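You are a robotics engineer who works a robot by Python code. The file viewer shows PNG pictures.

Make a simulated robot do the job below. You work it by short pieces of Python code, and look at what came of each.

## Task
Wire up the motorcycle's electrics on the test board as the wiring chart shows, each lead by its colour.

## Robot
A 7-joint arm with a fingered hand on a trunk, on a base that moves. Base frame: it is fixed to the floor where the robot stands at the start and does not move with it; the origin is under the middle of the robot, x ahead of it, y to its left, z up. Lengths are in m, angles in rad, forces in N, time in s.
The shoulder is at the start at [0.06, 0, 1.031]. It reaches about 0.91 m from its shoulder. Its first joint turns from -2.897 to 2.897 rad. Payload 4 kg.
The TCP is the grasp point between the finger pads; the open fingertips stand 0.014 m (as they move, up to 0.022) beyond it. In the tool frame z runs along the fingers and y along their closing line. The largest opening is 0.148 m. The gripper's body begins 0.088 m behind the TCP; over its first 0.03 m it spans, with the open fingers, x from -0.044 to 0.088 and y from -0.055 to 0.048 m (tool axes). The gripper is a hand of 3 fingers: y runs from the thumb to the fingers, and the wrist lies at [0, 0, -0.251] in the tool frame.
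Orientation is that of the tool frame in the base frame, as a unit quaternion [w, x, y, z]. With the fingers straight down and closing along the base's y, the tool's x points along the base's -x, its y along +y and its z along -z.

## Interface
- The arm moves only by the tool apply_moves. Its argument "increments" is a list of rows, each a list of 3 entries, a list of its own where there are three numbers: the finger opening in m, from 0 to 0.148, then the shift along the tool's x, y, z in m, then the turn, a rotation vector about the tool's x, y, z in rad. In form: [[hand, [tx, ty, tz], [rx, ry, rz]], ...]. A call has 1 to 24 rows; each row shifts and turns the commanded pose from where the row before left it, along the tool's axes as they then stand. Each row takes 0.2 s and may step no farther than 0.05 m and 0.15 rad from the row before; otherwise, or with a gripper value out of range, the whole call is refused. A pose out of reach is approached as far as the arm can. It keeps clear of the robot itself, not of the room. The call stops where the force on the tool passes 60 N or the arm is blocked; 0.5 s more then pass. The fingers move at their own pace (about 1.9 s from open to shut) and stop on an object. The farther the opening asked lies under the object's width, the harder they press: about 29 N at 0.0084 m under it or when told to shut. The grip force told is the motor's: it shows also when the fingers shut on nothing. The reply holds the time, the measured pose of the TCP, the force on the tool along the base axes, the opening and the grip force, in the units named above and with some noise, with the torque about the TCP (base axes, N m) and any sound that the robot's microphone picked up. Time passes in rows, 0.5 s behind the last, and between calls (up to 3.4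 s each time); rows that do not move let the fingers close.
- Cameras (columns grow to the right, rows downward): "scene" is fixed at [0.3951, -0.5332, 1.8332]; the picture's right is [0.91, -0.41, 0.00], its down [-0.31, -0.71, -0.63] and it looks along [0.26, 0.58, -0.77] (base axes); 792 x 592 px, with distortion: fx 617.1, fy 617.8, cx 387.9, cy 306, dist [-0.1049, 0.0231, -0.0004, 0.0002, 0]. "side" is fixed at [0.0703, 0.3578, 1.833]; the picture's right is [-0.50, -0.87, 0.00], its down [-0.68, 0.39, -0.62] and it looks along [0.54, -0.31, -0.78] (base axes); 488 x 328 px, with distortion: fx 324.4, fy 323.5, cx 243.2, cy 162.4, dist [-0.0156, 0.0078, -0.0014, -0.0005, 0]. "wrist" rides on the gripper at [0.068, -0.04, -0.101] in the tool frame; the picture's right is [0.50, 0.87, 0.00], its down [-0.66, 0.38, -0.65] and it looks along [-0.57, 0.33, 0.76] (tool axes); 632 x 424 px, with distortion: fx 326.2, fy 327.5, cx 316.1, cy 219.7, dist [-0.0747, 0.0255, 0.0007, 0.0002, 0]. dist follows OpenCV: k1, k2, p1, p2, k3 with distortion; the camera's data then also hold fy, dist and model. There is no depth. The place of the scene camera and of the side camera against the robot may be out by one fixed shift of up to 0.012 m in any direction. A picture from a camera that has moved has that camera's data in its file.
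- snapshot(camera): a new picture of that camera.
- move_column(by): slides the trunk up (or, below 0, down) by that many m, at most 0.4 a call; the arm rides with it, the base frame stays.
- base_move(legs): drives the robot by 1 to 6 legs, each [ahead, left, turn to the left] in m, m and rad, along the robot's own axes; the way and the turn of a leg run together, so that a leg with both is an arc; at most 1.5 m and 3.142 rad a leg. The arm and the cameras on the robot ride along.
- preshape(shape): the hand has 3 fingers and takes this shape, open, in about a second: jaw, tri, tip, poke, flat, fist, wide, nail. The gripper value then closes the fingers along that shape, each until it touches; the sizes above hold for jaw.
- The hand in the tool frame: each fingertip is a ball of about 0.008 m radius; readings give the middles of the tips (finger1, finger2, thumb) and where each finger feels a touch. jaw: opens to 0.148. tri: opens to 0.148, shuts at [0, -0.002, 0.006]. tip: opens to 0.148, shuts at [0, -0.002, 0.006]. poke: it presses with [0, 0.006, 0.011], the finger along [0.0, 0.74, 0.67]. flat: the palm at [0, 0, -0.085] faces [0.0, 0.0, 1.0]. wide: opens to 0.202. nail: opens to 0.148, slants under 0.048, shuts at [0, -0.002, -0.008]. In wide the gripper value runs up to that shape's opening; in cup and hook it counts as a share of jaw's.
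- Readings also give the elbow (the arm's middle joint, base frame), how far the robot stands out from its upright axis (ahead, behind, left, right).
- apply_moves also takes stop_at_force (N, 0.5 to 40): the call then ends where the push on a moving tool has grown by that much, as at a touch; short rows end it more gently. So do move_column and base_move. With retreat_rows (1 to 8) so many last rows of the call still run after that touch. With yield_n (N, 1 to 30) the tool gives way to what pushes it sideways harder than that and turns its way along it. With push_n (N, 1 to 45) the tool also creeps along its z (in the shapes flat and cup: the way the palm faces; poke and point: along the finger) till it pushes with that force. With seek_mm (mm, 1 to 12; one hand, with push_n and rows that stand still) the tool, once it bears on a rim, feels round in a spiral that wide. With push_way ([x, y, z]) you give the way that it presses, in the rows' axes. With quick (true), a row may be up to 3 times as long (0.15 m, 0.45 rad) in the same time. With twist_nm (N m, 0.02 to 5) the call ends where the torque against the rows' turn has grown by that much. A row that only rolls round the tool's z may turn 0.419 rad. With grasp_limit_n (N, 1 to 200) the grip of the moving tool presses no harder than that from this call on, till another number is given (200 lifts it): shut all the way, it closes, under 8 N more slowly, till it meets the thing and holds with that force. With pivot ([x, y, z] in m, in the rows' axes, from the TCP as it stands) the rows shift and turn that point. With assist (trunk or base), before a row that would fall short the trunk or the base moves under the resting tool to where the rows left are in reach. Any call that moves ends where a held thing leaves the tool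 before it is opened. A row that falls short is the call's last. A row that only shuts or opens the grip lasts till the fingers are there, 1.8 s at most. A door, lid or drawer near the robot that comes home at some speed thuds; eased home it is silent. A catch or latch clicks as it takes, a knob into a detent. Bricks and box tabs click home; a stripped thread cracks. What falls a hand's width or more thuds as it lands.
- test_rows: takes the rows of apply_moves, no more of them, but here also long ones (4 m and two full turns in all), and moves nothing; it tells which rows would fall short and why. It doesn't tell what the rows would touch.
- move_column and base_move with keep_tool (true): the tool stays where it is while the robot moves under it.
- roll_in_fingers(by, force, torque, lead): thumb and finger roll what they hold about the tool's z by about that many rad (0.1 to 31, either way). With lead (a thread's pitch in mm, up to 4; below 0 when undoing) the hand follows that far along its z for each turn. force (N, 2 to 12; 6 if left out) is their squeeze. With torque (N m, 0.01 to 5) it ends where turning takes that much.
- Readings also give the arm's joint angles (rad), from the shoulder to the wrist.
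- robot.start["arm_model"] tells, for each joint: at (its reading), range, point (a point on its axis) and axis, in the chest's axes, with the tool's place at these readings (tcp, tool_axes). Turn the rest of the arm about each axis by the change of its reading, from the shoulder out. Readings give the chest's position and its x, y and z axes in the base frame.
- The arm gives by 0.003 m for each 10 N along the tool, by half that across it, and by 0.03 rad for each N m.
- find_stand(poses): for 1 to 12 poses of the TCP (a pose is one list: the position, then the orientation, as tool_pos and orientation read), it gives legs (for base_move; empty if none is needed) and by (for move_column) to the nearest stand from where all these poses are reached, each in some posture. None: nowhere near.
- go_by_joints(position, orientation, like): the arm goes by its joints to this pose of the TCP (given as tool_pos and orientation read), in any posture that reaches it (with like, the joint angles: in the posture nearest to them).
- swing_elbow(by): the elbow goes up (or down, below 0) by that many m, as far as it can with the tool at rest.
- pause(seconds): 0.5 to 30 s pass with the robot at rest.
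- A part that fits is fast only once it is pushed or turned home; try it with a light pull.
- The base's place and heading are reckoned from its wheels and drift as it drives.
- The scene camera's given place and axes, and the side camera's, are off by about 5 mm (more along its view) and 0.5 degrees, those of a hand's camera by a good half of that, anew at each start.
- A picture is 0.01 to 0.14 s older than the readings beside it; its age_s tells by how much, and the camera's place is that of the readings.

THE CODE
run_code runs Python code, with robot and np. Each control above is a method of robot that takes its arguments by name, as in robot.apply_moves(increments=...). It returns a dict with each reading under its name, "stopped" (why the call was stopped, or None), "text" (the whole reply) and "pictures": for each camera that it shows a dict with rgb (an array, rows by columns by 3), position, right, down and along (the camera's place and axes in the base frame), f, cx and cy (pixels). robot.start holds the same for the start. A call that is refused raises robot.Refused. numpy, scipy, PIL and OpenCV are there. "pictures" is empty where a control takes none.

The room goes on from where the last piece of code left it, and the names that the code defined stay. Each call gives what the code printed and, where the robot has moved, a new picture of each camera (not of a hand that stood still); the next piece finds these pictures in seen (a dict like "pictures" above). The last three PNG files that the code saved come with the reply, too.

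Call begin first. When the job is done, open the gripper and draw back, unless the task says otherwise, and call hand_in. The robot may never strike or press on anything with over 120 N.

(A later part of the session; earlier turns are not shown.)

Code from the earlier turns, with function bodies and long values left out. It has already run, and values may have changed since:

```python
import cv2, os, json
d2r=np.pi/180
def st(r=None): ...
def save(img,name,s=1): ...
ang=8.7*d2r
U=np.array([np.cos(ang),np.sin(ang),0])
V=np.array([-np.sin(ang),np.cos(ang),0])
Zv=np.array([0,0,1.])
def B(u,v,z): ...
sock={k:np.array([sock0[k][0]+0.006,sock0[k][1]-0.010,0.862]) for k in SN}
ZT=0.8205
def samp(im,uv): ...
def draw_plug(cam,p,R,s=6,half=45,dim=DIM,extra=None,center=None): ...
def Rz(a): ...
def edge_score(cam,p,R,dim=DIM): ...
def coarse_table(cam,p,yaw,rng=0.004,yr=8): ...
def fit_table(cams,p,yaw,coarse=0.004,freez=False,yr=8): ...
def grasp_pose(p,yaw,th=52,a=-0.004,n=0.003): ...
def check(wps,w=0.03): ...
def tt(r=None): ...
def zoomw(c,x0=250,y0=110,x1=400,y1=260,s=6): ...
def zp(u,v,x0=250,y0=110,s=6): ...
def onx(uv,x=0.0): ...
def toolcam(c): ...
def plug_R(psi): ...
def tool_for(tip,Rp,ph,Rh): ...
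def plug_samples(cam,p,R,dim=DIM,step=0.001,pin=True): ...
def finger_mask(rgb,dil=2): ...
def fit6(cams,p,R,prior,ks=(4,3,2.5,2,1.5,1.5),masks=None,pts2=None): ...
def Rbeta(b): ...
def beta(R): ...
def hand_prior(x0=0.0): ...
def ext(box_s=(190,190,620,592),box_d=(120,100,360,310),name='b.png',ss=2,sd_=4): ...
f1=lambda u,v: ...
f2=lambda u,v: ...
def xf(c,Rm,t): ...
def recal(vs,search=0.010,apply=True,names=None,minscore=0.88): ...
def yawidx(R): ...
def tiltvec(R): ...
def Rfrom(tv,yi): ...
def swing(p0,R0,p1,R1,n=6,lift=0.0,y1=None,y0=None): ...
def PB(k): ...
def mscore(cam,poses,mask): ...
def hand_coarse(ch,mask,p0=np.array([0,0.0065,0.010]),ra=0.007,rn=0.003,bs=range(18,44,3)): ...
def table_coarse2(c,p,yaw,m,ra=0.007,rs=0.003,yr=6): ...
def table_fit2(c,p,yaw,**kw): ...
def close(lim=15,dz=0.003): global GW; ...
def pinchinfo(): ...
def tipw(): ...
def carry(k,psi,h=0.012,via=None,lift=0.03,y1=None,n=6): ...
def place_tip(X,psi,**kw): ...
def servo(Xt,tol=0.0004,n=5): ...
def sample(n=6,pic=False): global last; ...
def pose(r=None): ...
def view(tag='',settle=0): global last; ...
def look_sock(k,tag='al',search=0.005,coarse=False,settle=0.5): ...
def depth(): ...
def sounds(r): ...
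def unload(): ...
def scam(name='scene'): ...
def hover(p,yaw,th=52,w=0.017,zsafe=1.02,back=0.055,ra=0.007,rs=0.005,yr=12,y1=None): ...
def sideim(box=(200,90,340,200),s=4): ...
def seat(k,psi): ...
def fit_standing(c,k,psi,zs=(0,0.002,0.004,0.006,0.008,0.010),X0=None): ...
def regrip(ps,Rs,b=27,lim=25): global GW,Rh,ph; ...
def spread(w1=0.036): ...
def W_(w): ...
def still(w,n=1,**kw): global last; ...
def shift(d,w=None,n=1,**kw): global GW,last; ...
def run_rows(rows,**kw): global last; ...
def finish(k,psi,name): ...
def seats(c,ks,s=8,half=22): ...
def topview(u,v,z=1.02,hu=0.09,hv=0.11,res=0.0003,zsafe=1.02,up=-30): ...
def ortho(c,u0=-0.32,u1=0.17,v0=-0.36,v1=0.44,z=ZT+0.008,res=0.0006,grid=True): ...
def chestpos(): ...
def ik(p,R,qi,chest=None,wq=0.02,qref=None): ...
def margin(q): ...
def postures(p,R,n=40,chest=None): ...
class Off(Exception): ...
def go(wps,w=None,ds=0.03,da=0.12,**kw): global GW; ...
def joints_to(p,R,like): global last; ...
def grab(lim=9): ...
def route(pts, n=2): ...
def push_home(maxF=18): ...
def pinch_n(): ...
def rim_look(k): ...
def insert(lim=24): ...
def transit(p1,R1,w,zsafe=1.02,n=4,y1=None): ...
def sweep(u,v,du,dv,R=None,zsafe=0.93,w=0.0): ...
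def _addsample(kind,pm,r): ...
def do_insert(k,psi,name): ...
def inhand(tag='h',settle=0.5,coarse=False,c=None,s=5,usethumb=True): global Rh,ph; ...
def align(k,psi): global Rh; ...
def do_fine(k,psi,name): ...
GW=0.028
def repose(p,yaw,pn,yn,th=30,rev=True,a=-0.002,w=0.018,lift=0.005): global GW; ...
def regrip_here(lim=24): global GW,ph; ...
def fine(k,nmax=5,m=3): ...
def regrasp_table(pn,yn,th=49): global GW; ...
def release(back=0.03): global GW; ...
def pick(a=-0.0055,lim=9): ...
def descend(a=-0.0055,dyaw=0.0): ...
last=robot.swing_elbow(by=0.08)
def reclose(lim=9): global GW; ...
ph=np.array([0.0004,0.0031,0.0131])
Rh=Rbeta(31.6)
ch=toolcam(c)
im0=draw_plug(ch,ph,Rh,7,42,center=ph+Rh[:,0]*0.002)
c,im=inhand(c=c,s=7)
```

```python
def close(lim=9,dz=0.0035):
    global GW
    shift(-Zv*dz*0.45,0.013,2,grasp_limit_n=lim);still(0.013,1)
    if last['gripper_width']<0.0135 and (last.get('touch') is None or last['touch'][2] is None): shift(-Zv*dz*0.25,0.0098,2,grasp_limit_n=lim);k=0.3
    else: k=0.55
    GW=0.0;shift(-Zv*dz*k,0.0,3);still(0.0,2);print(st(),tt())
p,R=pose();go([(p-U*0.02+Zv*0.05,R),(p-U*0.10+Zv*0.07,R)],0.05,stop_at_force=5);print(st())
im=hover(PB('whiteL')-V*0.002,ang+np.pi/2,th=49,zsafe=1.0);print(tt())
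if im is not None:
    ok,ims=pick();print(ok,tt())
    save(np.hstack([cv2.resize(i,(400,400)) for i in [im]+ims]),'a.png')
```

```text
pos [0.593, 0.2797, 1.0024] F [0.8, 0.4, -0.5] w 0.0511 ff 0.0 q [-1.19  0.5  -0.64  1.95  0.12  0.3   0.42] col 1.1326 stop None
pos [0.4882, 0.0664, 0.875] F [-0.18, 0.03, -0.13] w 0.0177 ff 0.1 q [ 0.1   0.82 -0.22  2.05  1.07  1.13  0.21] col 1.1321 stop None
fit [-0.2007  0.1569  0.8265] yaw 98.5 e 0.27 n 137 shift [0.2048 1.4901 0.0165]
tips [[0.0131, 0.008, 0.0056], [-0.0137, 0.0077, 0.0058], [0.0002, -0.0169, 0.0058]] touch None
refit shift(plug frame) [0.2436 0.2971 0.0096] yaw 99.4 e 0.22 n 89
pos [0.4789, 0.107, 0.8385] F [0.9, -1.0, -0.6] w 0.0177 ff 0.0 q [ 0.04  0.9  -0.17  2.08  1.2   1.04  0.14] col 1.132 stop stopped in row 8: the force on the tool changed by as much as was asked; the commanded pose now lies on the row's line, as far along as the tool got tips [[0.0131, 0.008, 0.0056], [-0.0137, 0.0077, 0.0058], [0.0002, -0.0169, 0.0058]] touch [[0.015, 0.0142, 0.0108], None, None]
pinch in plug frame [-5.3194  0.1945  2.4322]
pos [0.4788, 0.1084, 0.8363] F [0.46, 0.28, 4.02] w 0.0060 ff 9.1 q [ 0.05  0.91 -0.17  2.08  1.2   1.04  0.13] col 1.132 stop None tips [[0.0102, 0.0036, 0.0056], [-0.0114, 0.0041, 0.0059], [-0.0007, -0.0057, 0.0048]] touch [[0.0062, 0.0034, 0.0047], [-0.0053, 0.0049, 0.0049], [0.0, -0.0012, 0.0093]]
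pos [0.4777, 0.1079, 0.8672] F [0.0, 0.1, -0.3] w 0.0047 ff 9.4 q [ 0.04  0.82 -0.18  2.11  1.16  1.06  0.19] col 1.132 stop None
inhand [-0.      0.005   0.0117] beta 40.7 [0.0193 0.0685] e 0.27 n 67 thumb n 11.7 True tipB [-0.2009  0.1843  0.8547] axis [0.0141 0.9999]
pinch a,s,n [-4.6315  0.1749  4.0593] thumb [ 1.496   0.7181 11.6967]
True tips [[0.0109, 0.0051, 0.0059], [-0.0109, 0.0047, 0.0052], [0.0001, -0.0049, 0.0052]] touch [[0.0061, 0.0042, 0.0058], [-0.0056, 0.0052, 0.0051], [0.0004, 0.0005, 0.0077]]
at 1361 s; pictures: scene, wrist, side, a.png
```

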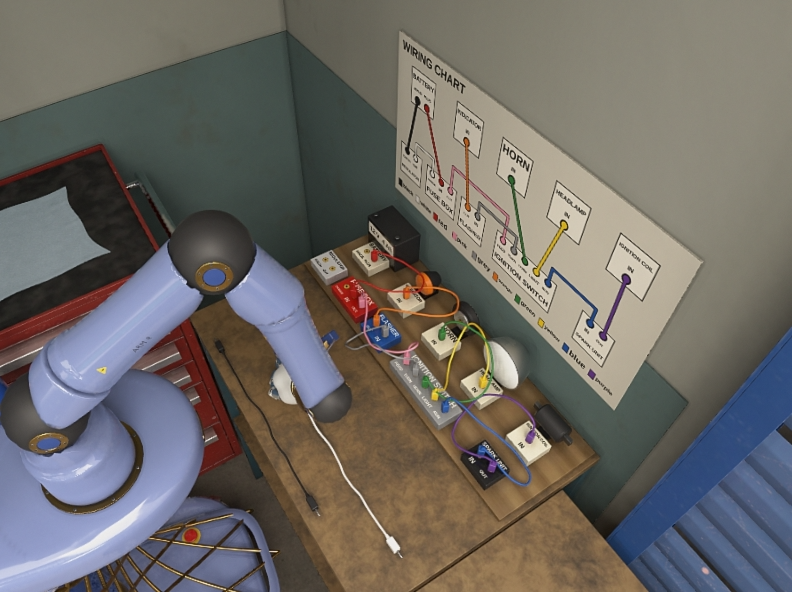

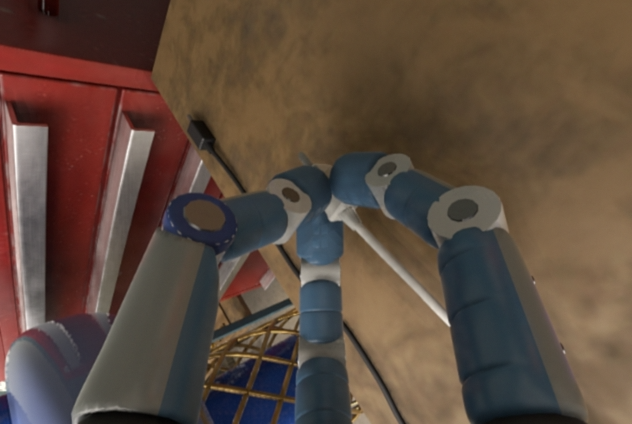

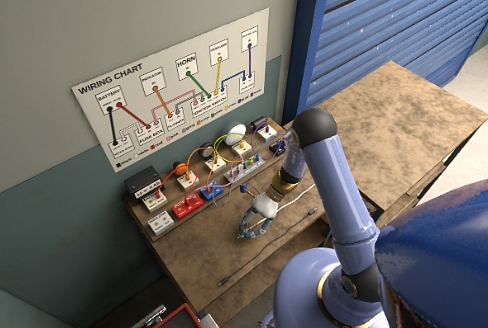

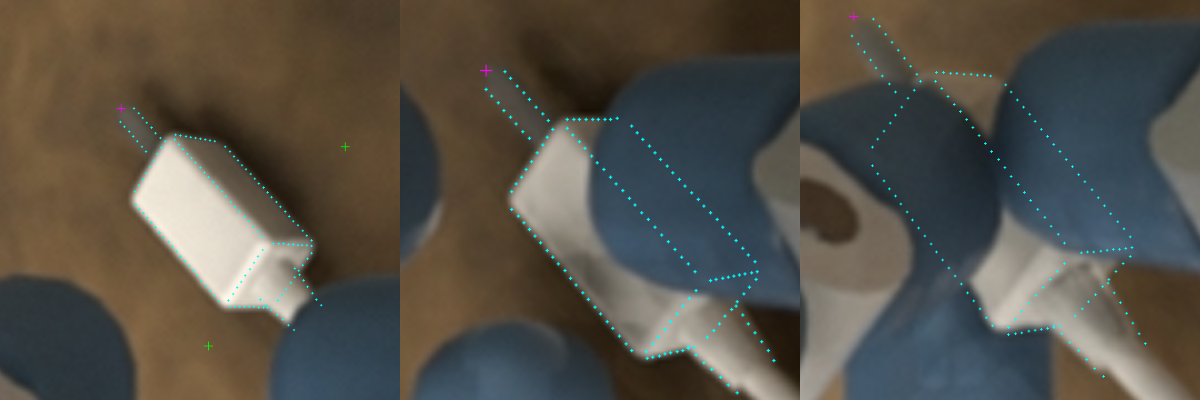

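```python
Rh=Rbeta(35)
shift(V*0.19+U*0.04-Zv*0.008,0.0,12);print(st(),tt())
c,im=inhand(coarse=True);pinchinfo();save(im,'a.png')
```

```text
pos [0.4885, 0.3026, 0.8569] F [-0.7, 1.1, 0.0] w 0.0059 ff 7.9 q [-0.26  0.86  0.05  2.02  1.47  0.82  0.35] col 1.1321 stop None tips [[0.0109, 0.0051, 0.0059], [-0.0109, 0.0047, 0.0052], [0.0003, -0.0049, 0.0038]] touch [[0.0068, 0.0047, 0.0042], [-0.006, 0.0043, 0.0053], [0.0009, -0.0004, 0.0077]]
inhand [0.0005 0.0041 0.0108] beta 34.1 [-0.0356 -0.0057] e 0.34 n 65 thumb n 12.2 True tipB [-0.1632  0.3744  0.8435] axis [-0.0435  0.9922]
pinch a,s,n [-5.055   0.9023  2.2927] thumb [ 0.4303  0.7508 12.1649]
at 1364 s; pictures: scene, wrist, side, a.png
```

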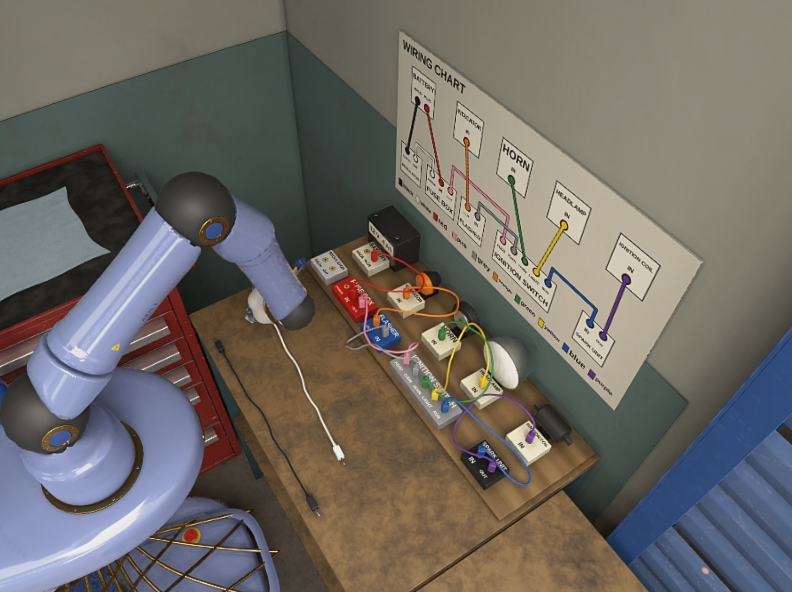

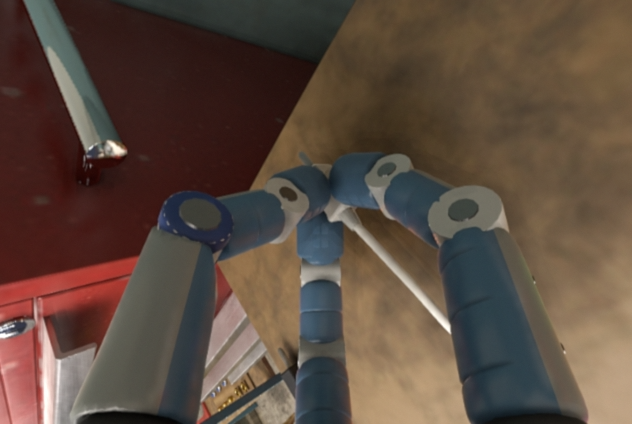

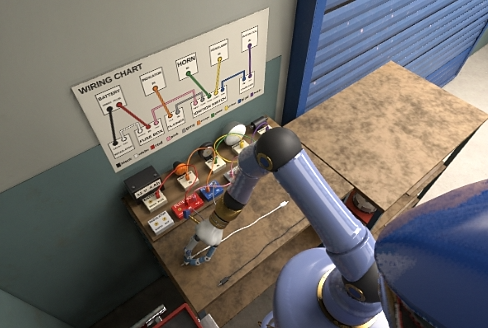

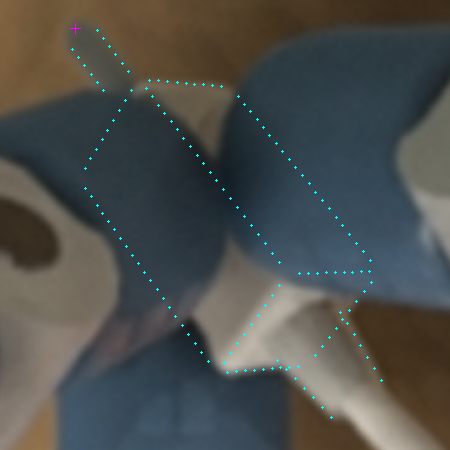

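```python
ok=route([(B(-0.13,0.478,0.875),-84,0.0),(B(-0.11,0.40,0.925),-62,0.55),(B(-0.055,0.33,0.925),-40,1),(sock['fuse_chg']+Zv*0.04,-36,1)],n=3)
print(ok,tt(),last['elbow'])
c,im=inhand(coarse=True);pinchinfo();save(im,'a.png')
```

```text
pos [0.6591, 0.2645, 0.9263] F [0.2, 0.6, 0.1] w 0.0068 ff 8.8 q [-1.14  0.97 -0.68  1.47 -0.07  0.7   1.43] col 1.1305 stop None
True tips [[0.0105, 0.0054, 0.0054], [-0.0109, 0.0047, 0.0052], [-0.0003, -0.0062, 0.0043]] touch [[0.0066, 0.0043, 0.0058], [-0.0056, 0.0053, 0.0049], [0.0005, 0.0008, 0.0069]] [0.2847, 0.2535, 1.3017]
inhand [-0.      0.0044  0.0117] beta 35.0 [-0.0082  0.0391] e 0.31 n 65 thumb n 12.9 True tipB [0.0076 0.2727 0.8928] axis [-0.0176  0.0025]
pinch a,s,n [-5.6094  0.3476  3.1725] thumb [ 0.0292  0.7838 12.9495]
at 1372 s; pictures: scene, wrist, side, a.png
```

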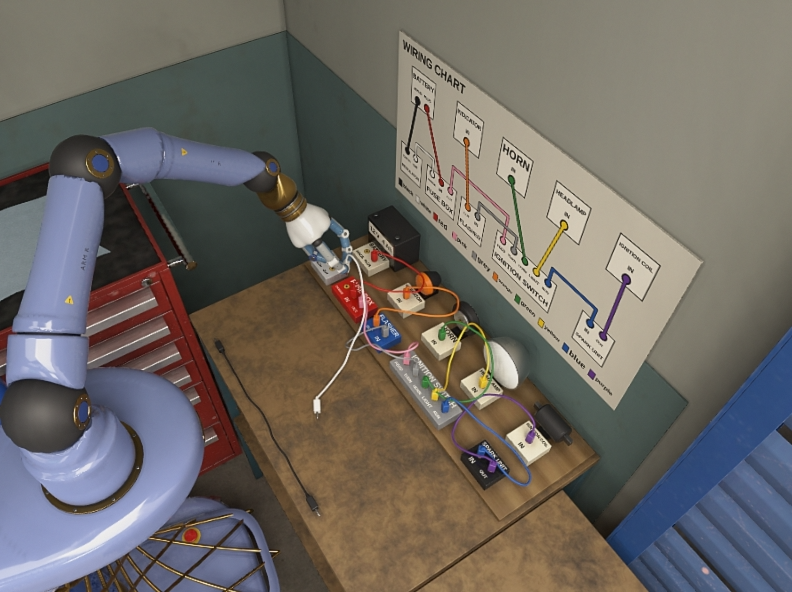

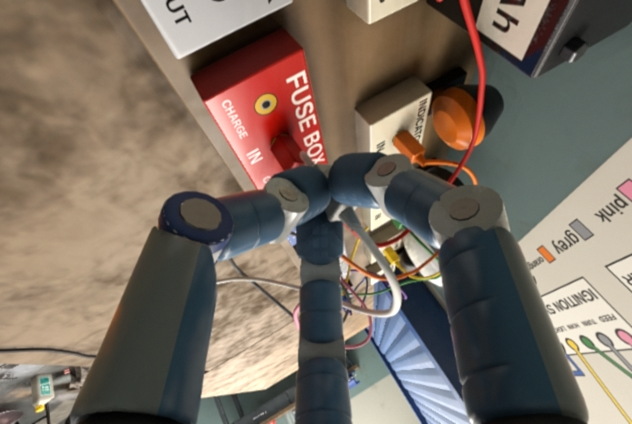

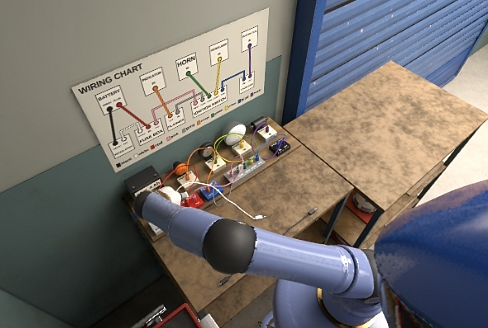

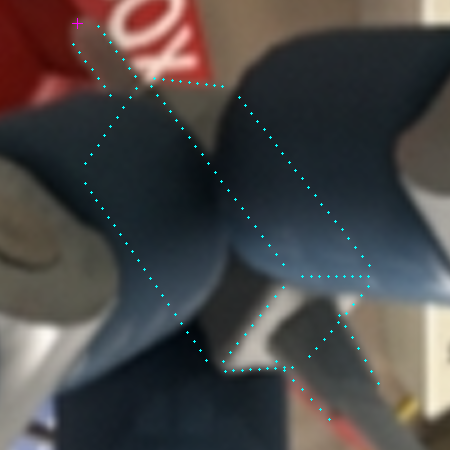

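```python
do_insert('fuse_chg',-36,'white')
```

```text
inhand [0.0001 0.0042 0.0116] beta 35.8 [-0.0032  0.0487] e 0.33 n 64 thumb n 12.7 True tipB [0.0073 0.2733 0.8928] axis [-0.0233  0.0152]
inhand [-0.      0.0047  0.0119] beta 34.5 [-0.0024  0.0443] e 0.28 n 70 thumb n 12.1 True tipB [0.009  0.2716 0.866 ] axis [ 0.0095 -0.0132]
   socket seen at offset [ 1.  -2.4] score 0.97 tip-socket (u,v,z) mm [ 1.0333  0.8182 12.2783] 4
err(u,v,z) [-0.8744 -0.9959 -4.7953] sd [0.0678 0.0218 0.0204] beta 34.7 tilt 0.01 s 0.95
err(u,v,z) [ 0.662  -1.3403 -4.0707] sd [0.05   0.1346 0.0432] beta 34.6 tilt 0.02 s 0.91
err(u,v,z) [-0.0768  1.0629 -3.0359] sd [0.0127 0.0141 0.0203] beta 34.0 tilt 0.03 s 0.93
err(u,v,z) [-0.2353  1.0753 -3.5593] sd [0.0176 0.0758 0.0211] beta 33.9 tilt 0.03 s 0.95
err(u,v,z) [ 0.5381 -0.3001 -3.5889] sd [0.0092 0.0254 0.0291] beta 33.8 tilt 0.03 s 0.93
pinch a,s,n [-5.669   0.3426  3.2413] thumb [-0.8885  0.003  12.7426]
enter [0.1, 1.7, 3.7] depth 3.1 None
   [-0.8, 1.7, 4.1] 0.0064 depth 4.0
   [-0.7, 1.2, 3.4] 0.0064 depth 7.5 [] 
   [-0.9, 0.7, 5.6] 0.0064 depth 8.6 [] 
   [-1.3, 1.5, 10.2] 0.0062 depth 10.6 [] 
   [-0.6, 1.0, 7.9] 0.0061 depth 12.6 ['heard: snap'] 
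  home [-1.1, 1.9, 10.3] depth 14.9 []
pull [1.2, -0.2, -0.9] depth 11.5 []
open [-0.4, -0.7, -1.1] 0.0138 tips [[0.014, 0.0071, 0.0048], [-0.0131, 0.0059, 0.0049], [0.0011, -0.0087, 0.0045]] touch [None, [-0.0049, 0.0066, 0.0049], None] []
clear [0.5, -0.1, -0.1] None
seated plug offset [ 0.7411 -1.0618 12.0776] e 0.40 n 117
at 1400 s; pictures: scene, wrist, side, a.png
```

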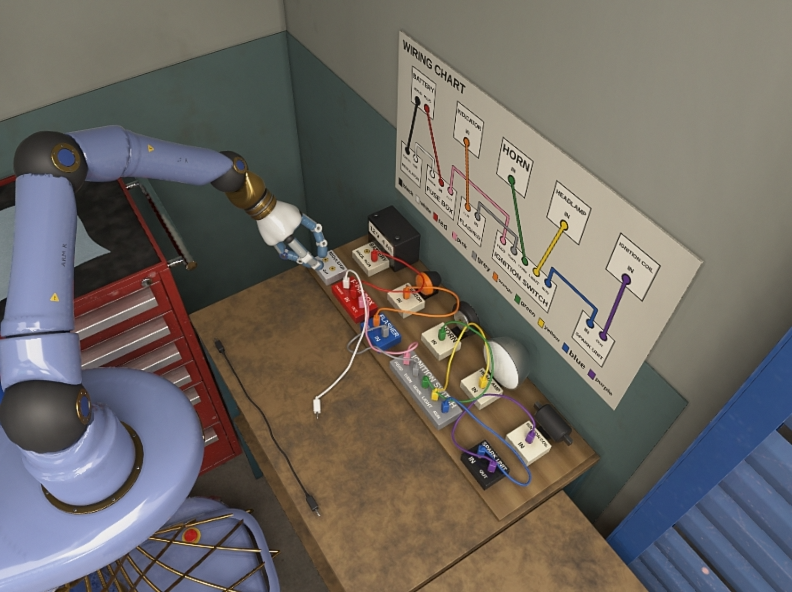

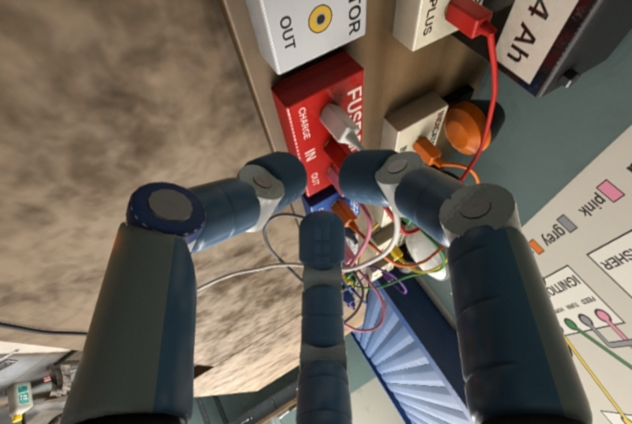

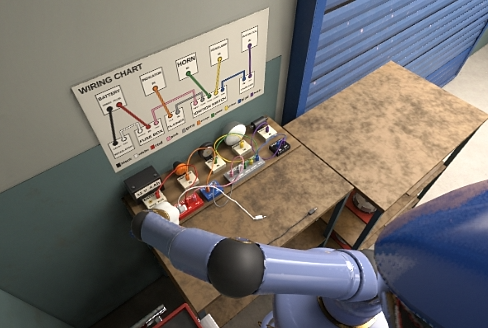

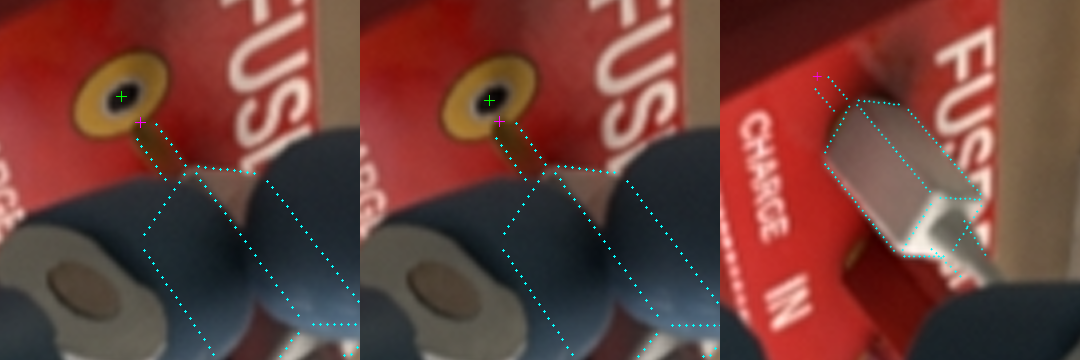

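```python
p,R=pose();go([(p-U*0.05+Zv*0.06,R)],0.05,stop_at_force=5);print(st())
save(ortho(scam(),-0.30,0.0,-0.15,0.35,res=0.0005),'a.png')
```

```text
pos [0.5644, 0.2847, 0.9896] F [0.0, -0.1, -0.1] w 0.0506 ff 0.0 q [-1.46  0.75 -0.8   1.74 -0.15  0.73  1.52] col 1.1316 stop None
at 1404 s; pictures: scene, wrist, side, a.png
```

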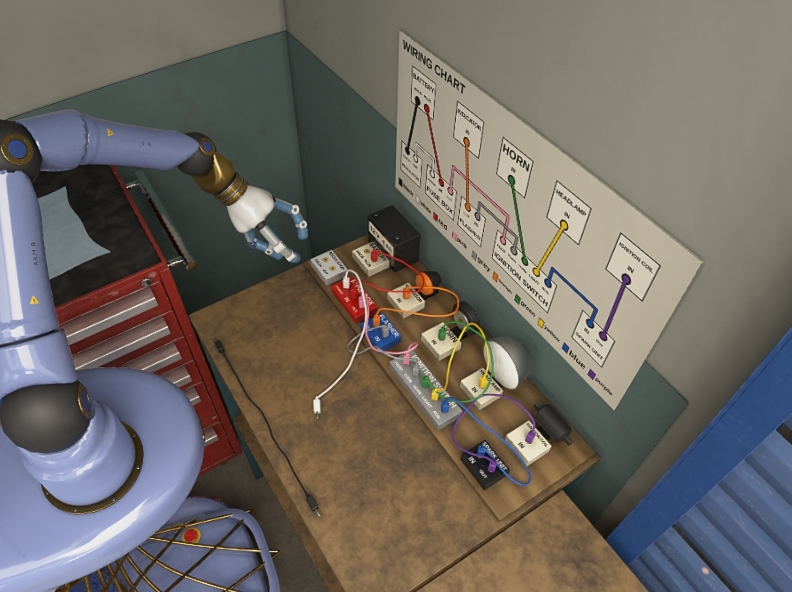

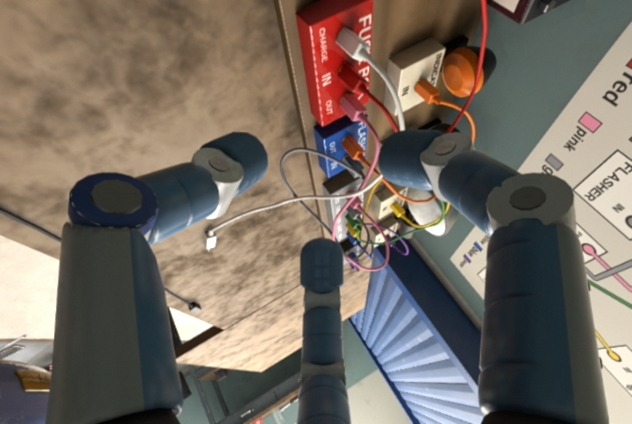

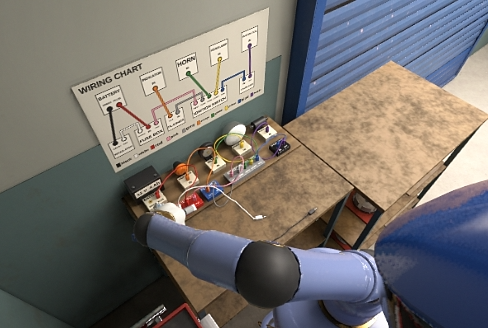

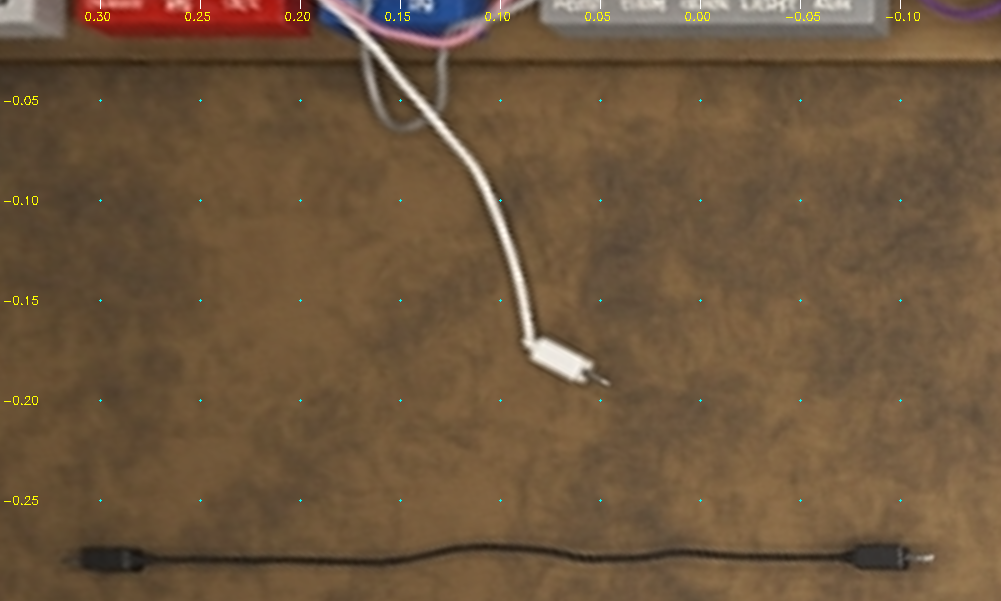

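```python
im=hover(B(-0.179,0.069,ZT+0.006),-108*d2r,th=48,zsafe=1.0,yr=15);print(tt())
if im is not None:
    ok,ims=pick();print(ok,tt())
    save(np.hstack([cv2.resize(i,(400,400)) for i in [im]+ims]),'a.png')
```

```text
pos [0.5281, 0.0708, 0.8761] F [0.17, 0.07, 0.16] w 0.0173 ff 0.1 q [-0.69  0.99 -0.26  1.56 -0.35  1.26 -0.55] col 1.1319 stop None
fit [-0.1791  0.0723  0.8265] yaw -108.3 e 0.22 n 125 shift [-0.5568  3.2503  0.0055]
tips [[0.0142, 0.0084, 0.0055], [-0.0147, 0.008, 0.0061], [0.0, -0.0175, 0.0058]] touch None
refit shift(plug frame) [0.7418 0.0255 0.0034] yaw -108.4 e 0.25 n 89
pos [0.5149, 0.0361, 0.8377] F [-0.8, -0.1, 0.8] w 0.0173 ff 0.1 q [-0.66  1.04 -0.26  1.65 -0.38  1.12 -0.52] col 1.1319 stop stopped in row 8: the force on the tool changed by as much as was asked; the commanded pose now lies on the row's line, as far along as the tool got tips [[0.0145, 0.0075, 0.0042], [-0.0147, 0.008, 0.0061], [0.0, -0.0175, 0.0058]] touch [None, [-0.0163, 0.015, 0.0109], None]
pinch in plug frame [-5.5391  0.7724  1.5253]
pos [0.5156, 0.0344, 0.8349] F [0.23, 0.16, 0.0] w 0.0136 ff 9.0 q [-0.66  1.04 -0.26  1.65 -0.38  1.12 -0.52] col 1.1319 stop None tips [[0.0112, 0.0042, 0.0042], [-0.0109, 0.004, 0.004], [-0.0002, -0.0064, 0.0023]] touch [[0.0062, 0.0042, 0.0041], [-0.0052, 0.0041, 0.0042], [-0.0001, -0.0024, 0.0072]]
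pos [0.515, 0.0358, 0.8653] F [-0.5, 0.3, -0.2] w 0.0136 ff 9.0 q [-0.66  0.97 -0.27  1.68 -0.38  1.15 -0.54] col 1.1319 stop None
inhand [0.0002 0.0023 0.0104] beta 39.9 [-0.0026  0.0027] e 0.24 n 67 thumb n 11.9 True tipB [-0.1918  0.046   0.8554] axis [-0.4482 -0.8931]
pinch a,s,n [-5.9508  0.1119  2.6702] thumb [-0.5942  0.4725 11.8783]
True tips [[0.0112, 0.0042, 0.0042], [-0.0109, 0.004, 0.004], [-0.0002, -0.0064, 0.0023]] touch [[0.0057, 0.0042, 0.0047], [-0.0062, 0.0044, 0.0035], [-0.0001, -0.0024, 0.0062]]
at 1419 s; pictures: scene, wrist, side, a.png
```

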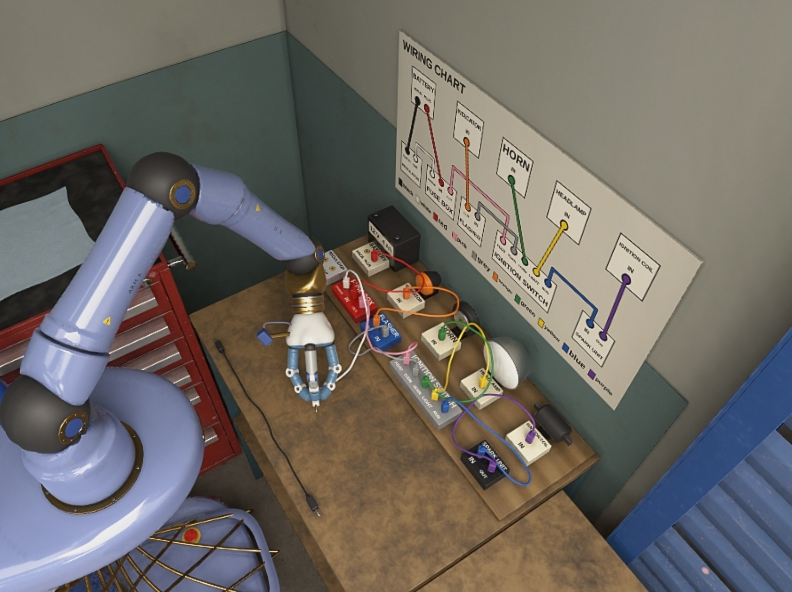

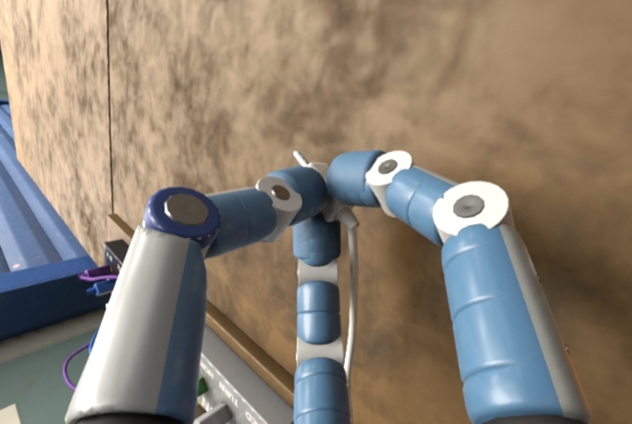

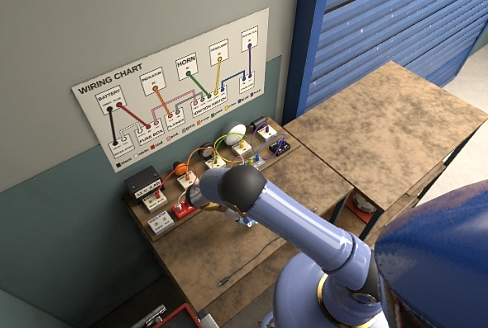

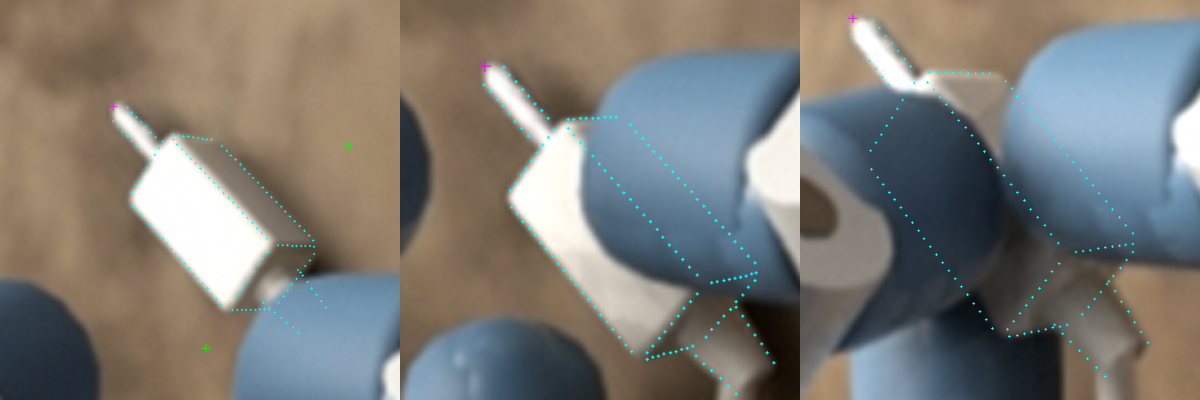

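```python
ok=route([(B(-0.165,0.14,0.90),45,0.45),(B(-0.11,0.26,0.915),5,0.85),(sock['reg_out']+Zv*0.04,-15,1)],n=3)
print(ok,tt(),last['elbow'])
c,im=inhand(coarse=True);pinchinfo();save(im,'a.png')
```

```text
pos [0.6516, 0.3214, 0.9248] F [-0.6, -0.3, 0.5] w 0.0110 ff 9.2 q [-1.36  1.04 -0.87  1.59  0.18  0.44  1.04] col 1.1319 stop None
True tips [[0.0118, 0.0021, 0.0054], [-0.0106, 0.0027, 0.0038], [-0.0002, -0.0062, 0.0031]] touch [[0.0057, 0.0019, 0.005], [-0.0055, 0.0035, 0.0051], [0.0, -0.0009, 0.0058]] [0.2273, 0.2858, 1.2829]
inhand [0.0003 0.0028 0.0109] beta 33.5 [-0.0461  0.0166] e 0.29 n 64 thumb n 11.8 True tipB [0.0118 0.3316 0.8928] axis [ 0.0782 -0.0906]
pinch a,s,n [-5.0425 -0.0445  3.8041] thumb [-1.5149  0.7262 11.7923]
at 1425 s; pictures: scene, wrist, side, a.png
```

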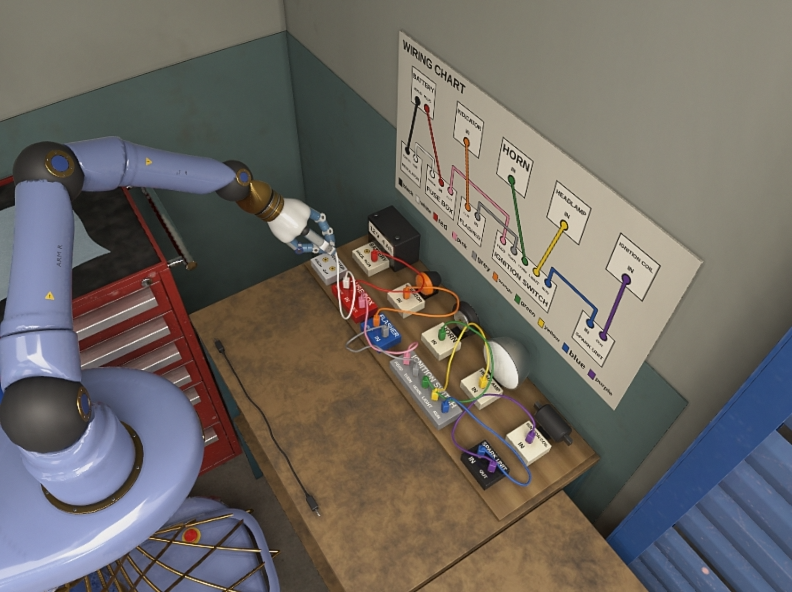

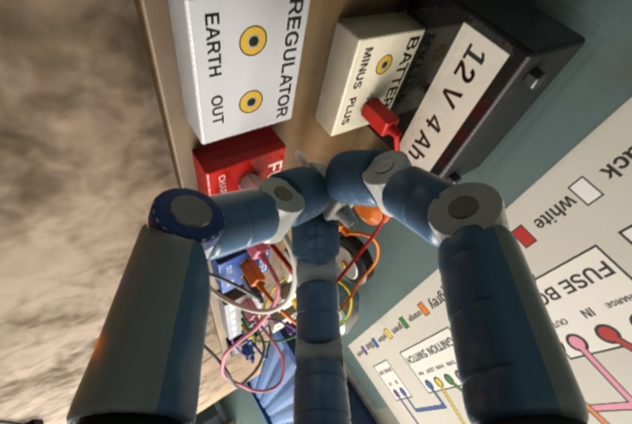

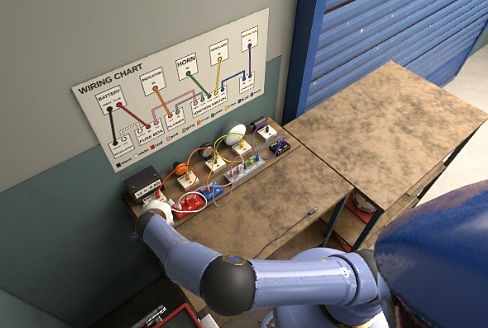

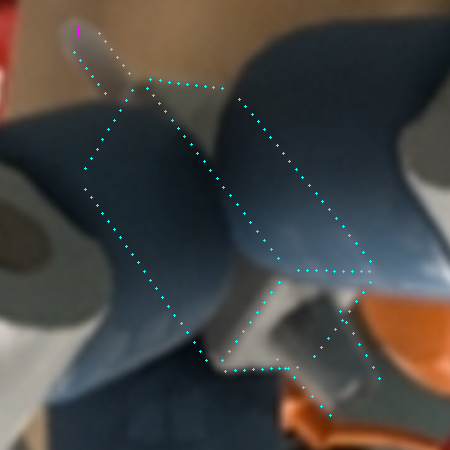

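```python
do_insert('reg_out',-15,'white')
```

```text
inhand [0.0004 0.0033 0.011 ] beta 41.6 [-0.0073  0.0154] e 0.31 n 72 thumb n 12.4 True tipB [0.0094 0.3339 0.8929] axis [-0.0357  0.0025]
inhand [0.0003 0.0026 0.0109] beta 35.3 [-0.0202  0.0115] e 0.26 n 60 thumb n 11.7 True tipB [0.0106 0.3322 0.8653] axis [ 0.0941 -0.0559]
   socket seen at offset [ 2.  -2.6] score 0.97 tip-socket (u,v,z) mm [ 1.4763  0.7573 11.5807] 6
err(u,v,z) [-0.8026 -0.2276 -6.894 ] sd [0.1837 0.1273 0.019 ] beta 34.1 tilt 0.02 s 0.97
err(u,v,z) [-0.8763  0.9037 -3.6384] sd [0.0715 0.0445 0.0125] beta 33.9 tilt 0.03 s 0.94
err(u,v,z) [-0.2059  0.2525 -3.5656] sd [0.0597 0.0429 0.0184] beta 33.3 tilt 0.04 s 0.92
pinch a,s,n [-4.9127  0.0124  3.7885] thumb [-3.1346  0.801  12.0877]
enter [0.1, 0.0, 3.5] depth 2.6 None
   [-3.2, 0.0, 3.2] 0.0104 depth 4.9
   [-0.9, 1.5, 2.4] 0.0104 depth 6.7 [] 
   [-3.3, 1.1, 5.8] 0.0103 depth 8.3 [] 
   [-2.2, 0.2, 8.7] 0.0103 depth 9.8 [] 
   [-2.0, 0.6, 8.3] 0.0103 depth 12.8 [] 
   [-0.4, 2.0, 9.2] 0.0101 depth 14.1 ['heard: snap'] 
  home [-2.0, 0.4, 11.3] depth 14.6 []
pull [1.1, 0.7, -0.5] depth 12.4 []
open [0.6, -0.9, 0.7] 0.0193 tips [[0.0158, 0.0091, 0.0054], [-0.0155, 0.0091, 0.0065], [0.0005, -0.019, 0.0063]] touch [None, None, [-0.0042, -0.0209, 0.0149]] []
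clear [-0.5, 0.6, -0.2] None
seated plug offset [ 1.9225 -1.5315 12.0102] e 0.44 n 128
at 1458 s; pictures: scene, wrist, side, a.png
```

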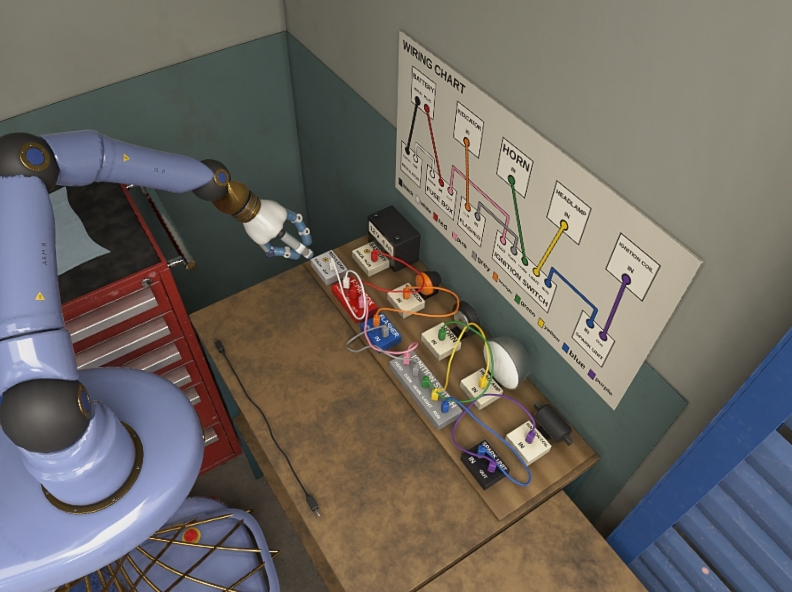

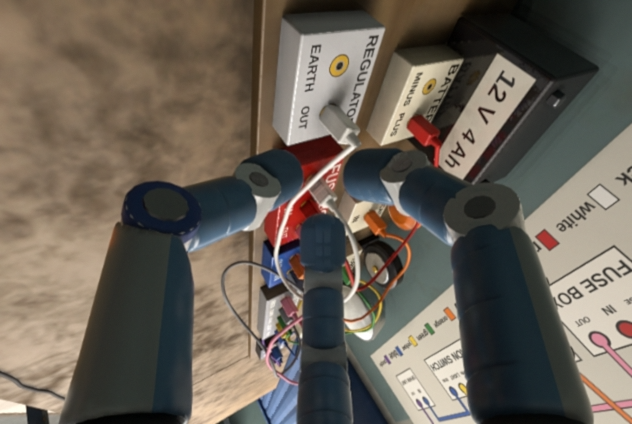

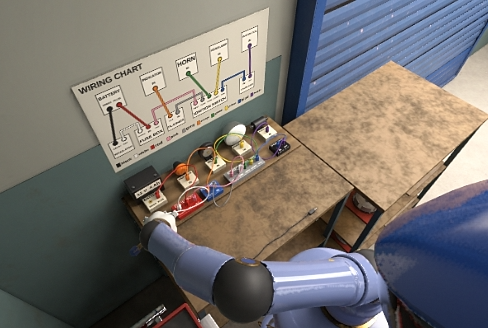

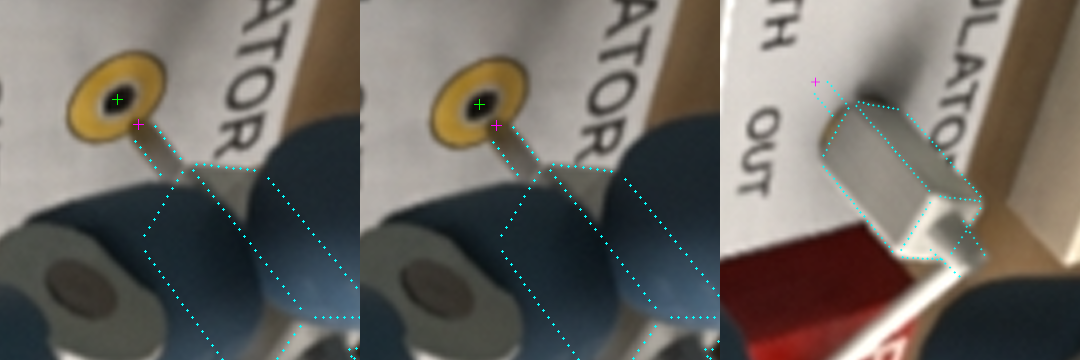

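```python
p,R=pose();go([(p-U*0.03+Zv*0.06,R)],0.05,stop_at_force=5);print(st())
im=hover(PB('blackL')-V*0.002,ang+np.pi/2,th=49,zsafe=0.99);print(tt(),last['elbow'])
if im is not None: save(im,'a.png')
```

```text
pos [0.5674, 0.3272, 0.9894] F [-0.4, -0.1, -0.6] w 0.0485 ff 0.1 q [-1.59  0.78 -0.95  1.8   0.13  0.51  1.06] col 1.1315 stop None
pos [0.3907, 0.1939, 0.8766] F [0.04, 0.07, -0.07] w 0.0170 ff 0.1 q [-0.31  0.73 -0.27  2.44  1.54  1.03 -0.03] col 1.1317 stop None
fit [-0.2795  0.2948  0.8265] yaw 99.4 e 0.23 n 124 shift [-0.7357 -1.9779 -0.011 ]
tips [[0.0139, 0.0083, 0.0053], [-0.0132, 0.0076, 0.006], [0.0004, -0.0167, 0.0062]] touch None [0.3811, 0.0589, 1.3606]
at 1466 s; pictures: scene, wrist, side, a.png
```

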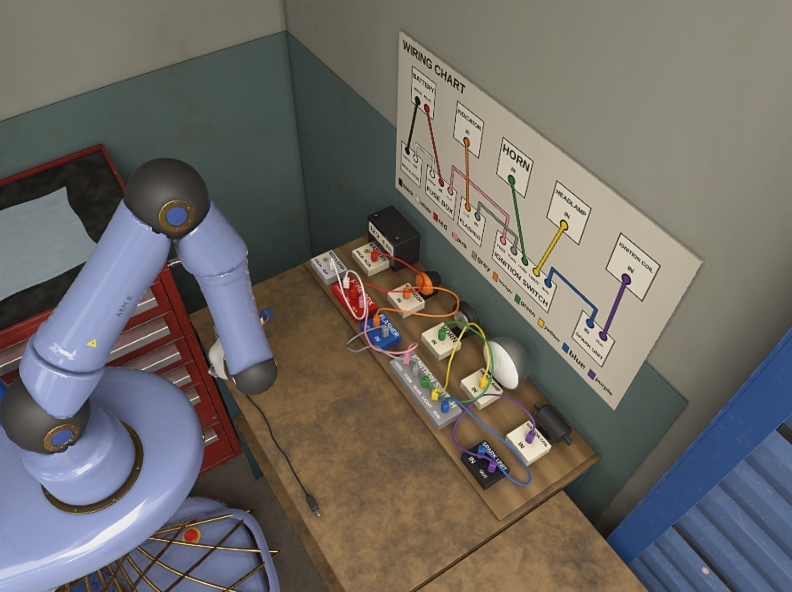

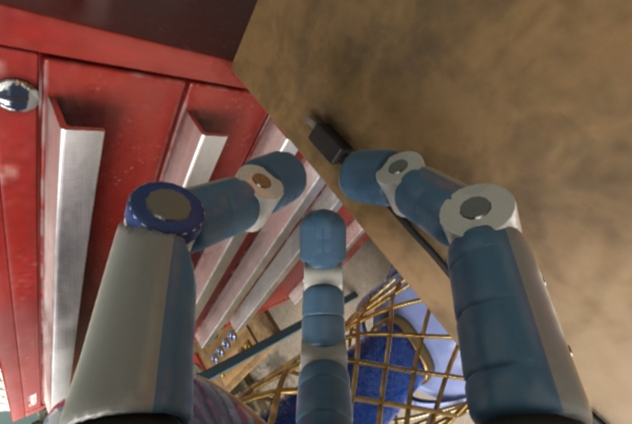

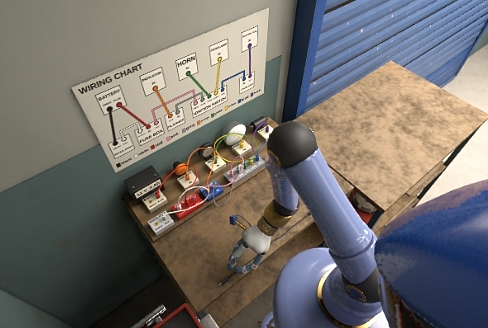

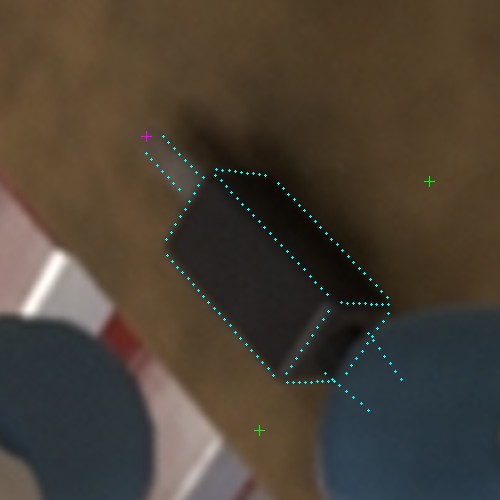

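```python
ok,ims=pick();print(ok,tt())
save(np.hstack([cv2.resize(i,(400,400)) for i in ims]),'a.png')
```

```text
refit shift(plug frame) [-0.6071 -0.3638 -0.0124] yaw 98.9 e 0.29 n 77
pos [0.3799, 0.2313, 0.8385] F [0.3, 0.2, 0.4] w 0.0180 ff 0.1 q [-0.38  0.85 -0.19  2.41  1.72  1.   -0.11] col 1.1309 stop stopped in row 8: the force on the tool changed by as much as was asked; the commanded pose now lies on the row's line, as far along as the tool got tips [[0.0139, 0.0083, 0.0053], [-0.0132, 0.0076, 0.006], [0.0004, -0.0167, 0.0062]] touch [[0.0163, 0.0147, 0.0113], [-0.0164, 0.0155, 0.0112], None]
pinch in plug frame [-5.3438  0.4818  1.8103]
pos [0.3807, 0.2327, 0.8347] F [0.3, -0.64, 0.26] w 0.0109 ff 9.4 q [-0.38  0.86 -0.19  2.4   1.73  1.01 -0.12] col 1.131 stop None tips [[0.0116, 0.0024, 0.0051], [-0.0112, 0.0029, 0.0051], [0.0003, -0.0069, 0.0027]] touch [[0.0057, 0.0033, 0.0058], [-0.0054, 0.0026, 0.0055], [0.0, -0.0029, 0.0072]]
pos [0.3806, 0.2316, 0.8644] F [0.0, 0.1, 1.0] w 0.0115 ff 8.6 q [-0.39  0.75 -0.21  2.44  1.67  0.99 -0.04] col 1.131 stop None
inhand [0.0002 0.0026 0.0108] beta 35.7 [-0.0407  0.0037] e 0.29 n 57 thumb n 13.1 True tipB [-0.2804  0.3211  0.8532] axis [-0.0538  0.9933]
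pinch a,s,n [-5.1379  0.2925  2.1348] thumb [-1.2171  0.7735 13.0581]
True tips [[0.011, 0.0042, 0.0056], [-0.0108, 0.0035, 0.0052], [-0.0005, -0.0073, 0.0022]] touch [[0.0063, 0.0042, 0.0052], [-0.0061, 0.0042, 0.0051], [-0.0003, -0.0023, 0.0068]]
at 1477 s; pictures: scene, wrist, side, a.png
```

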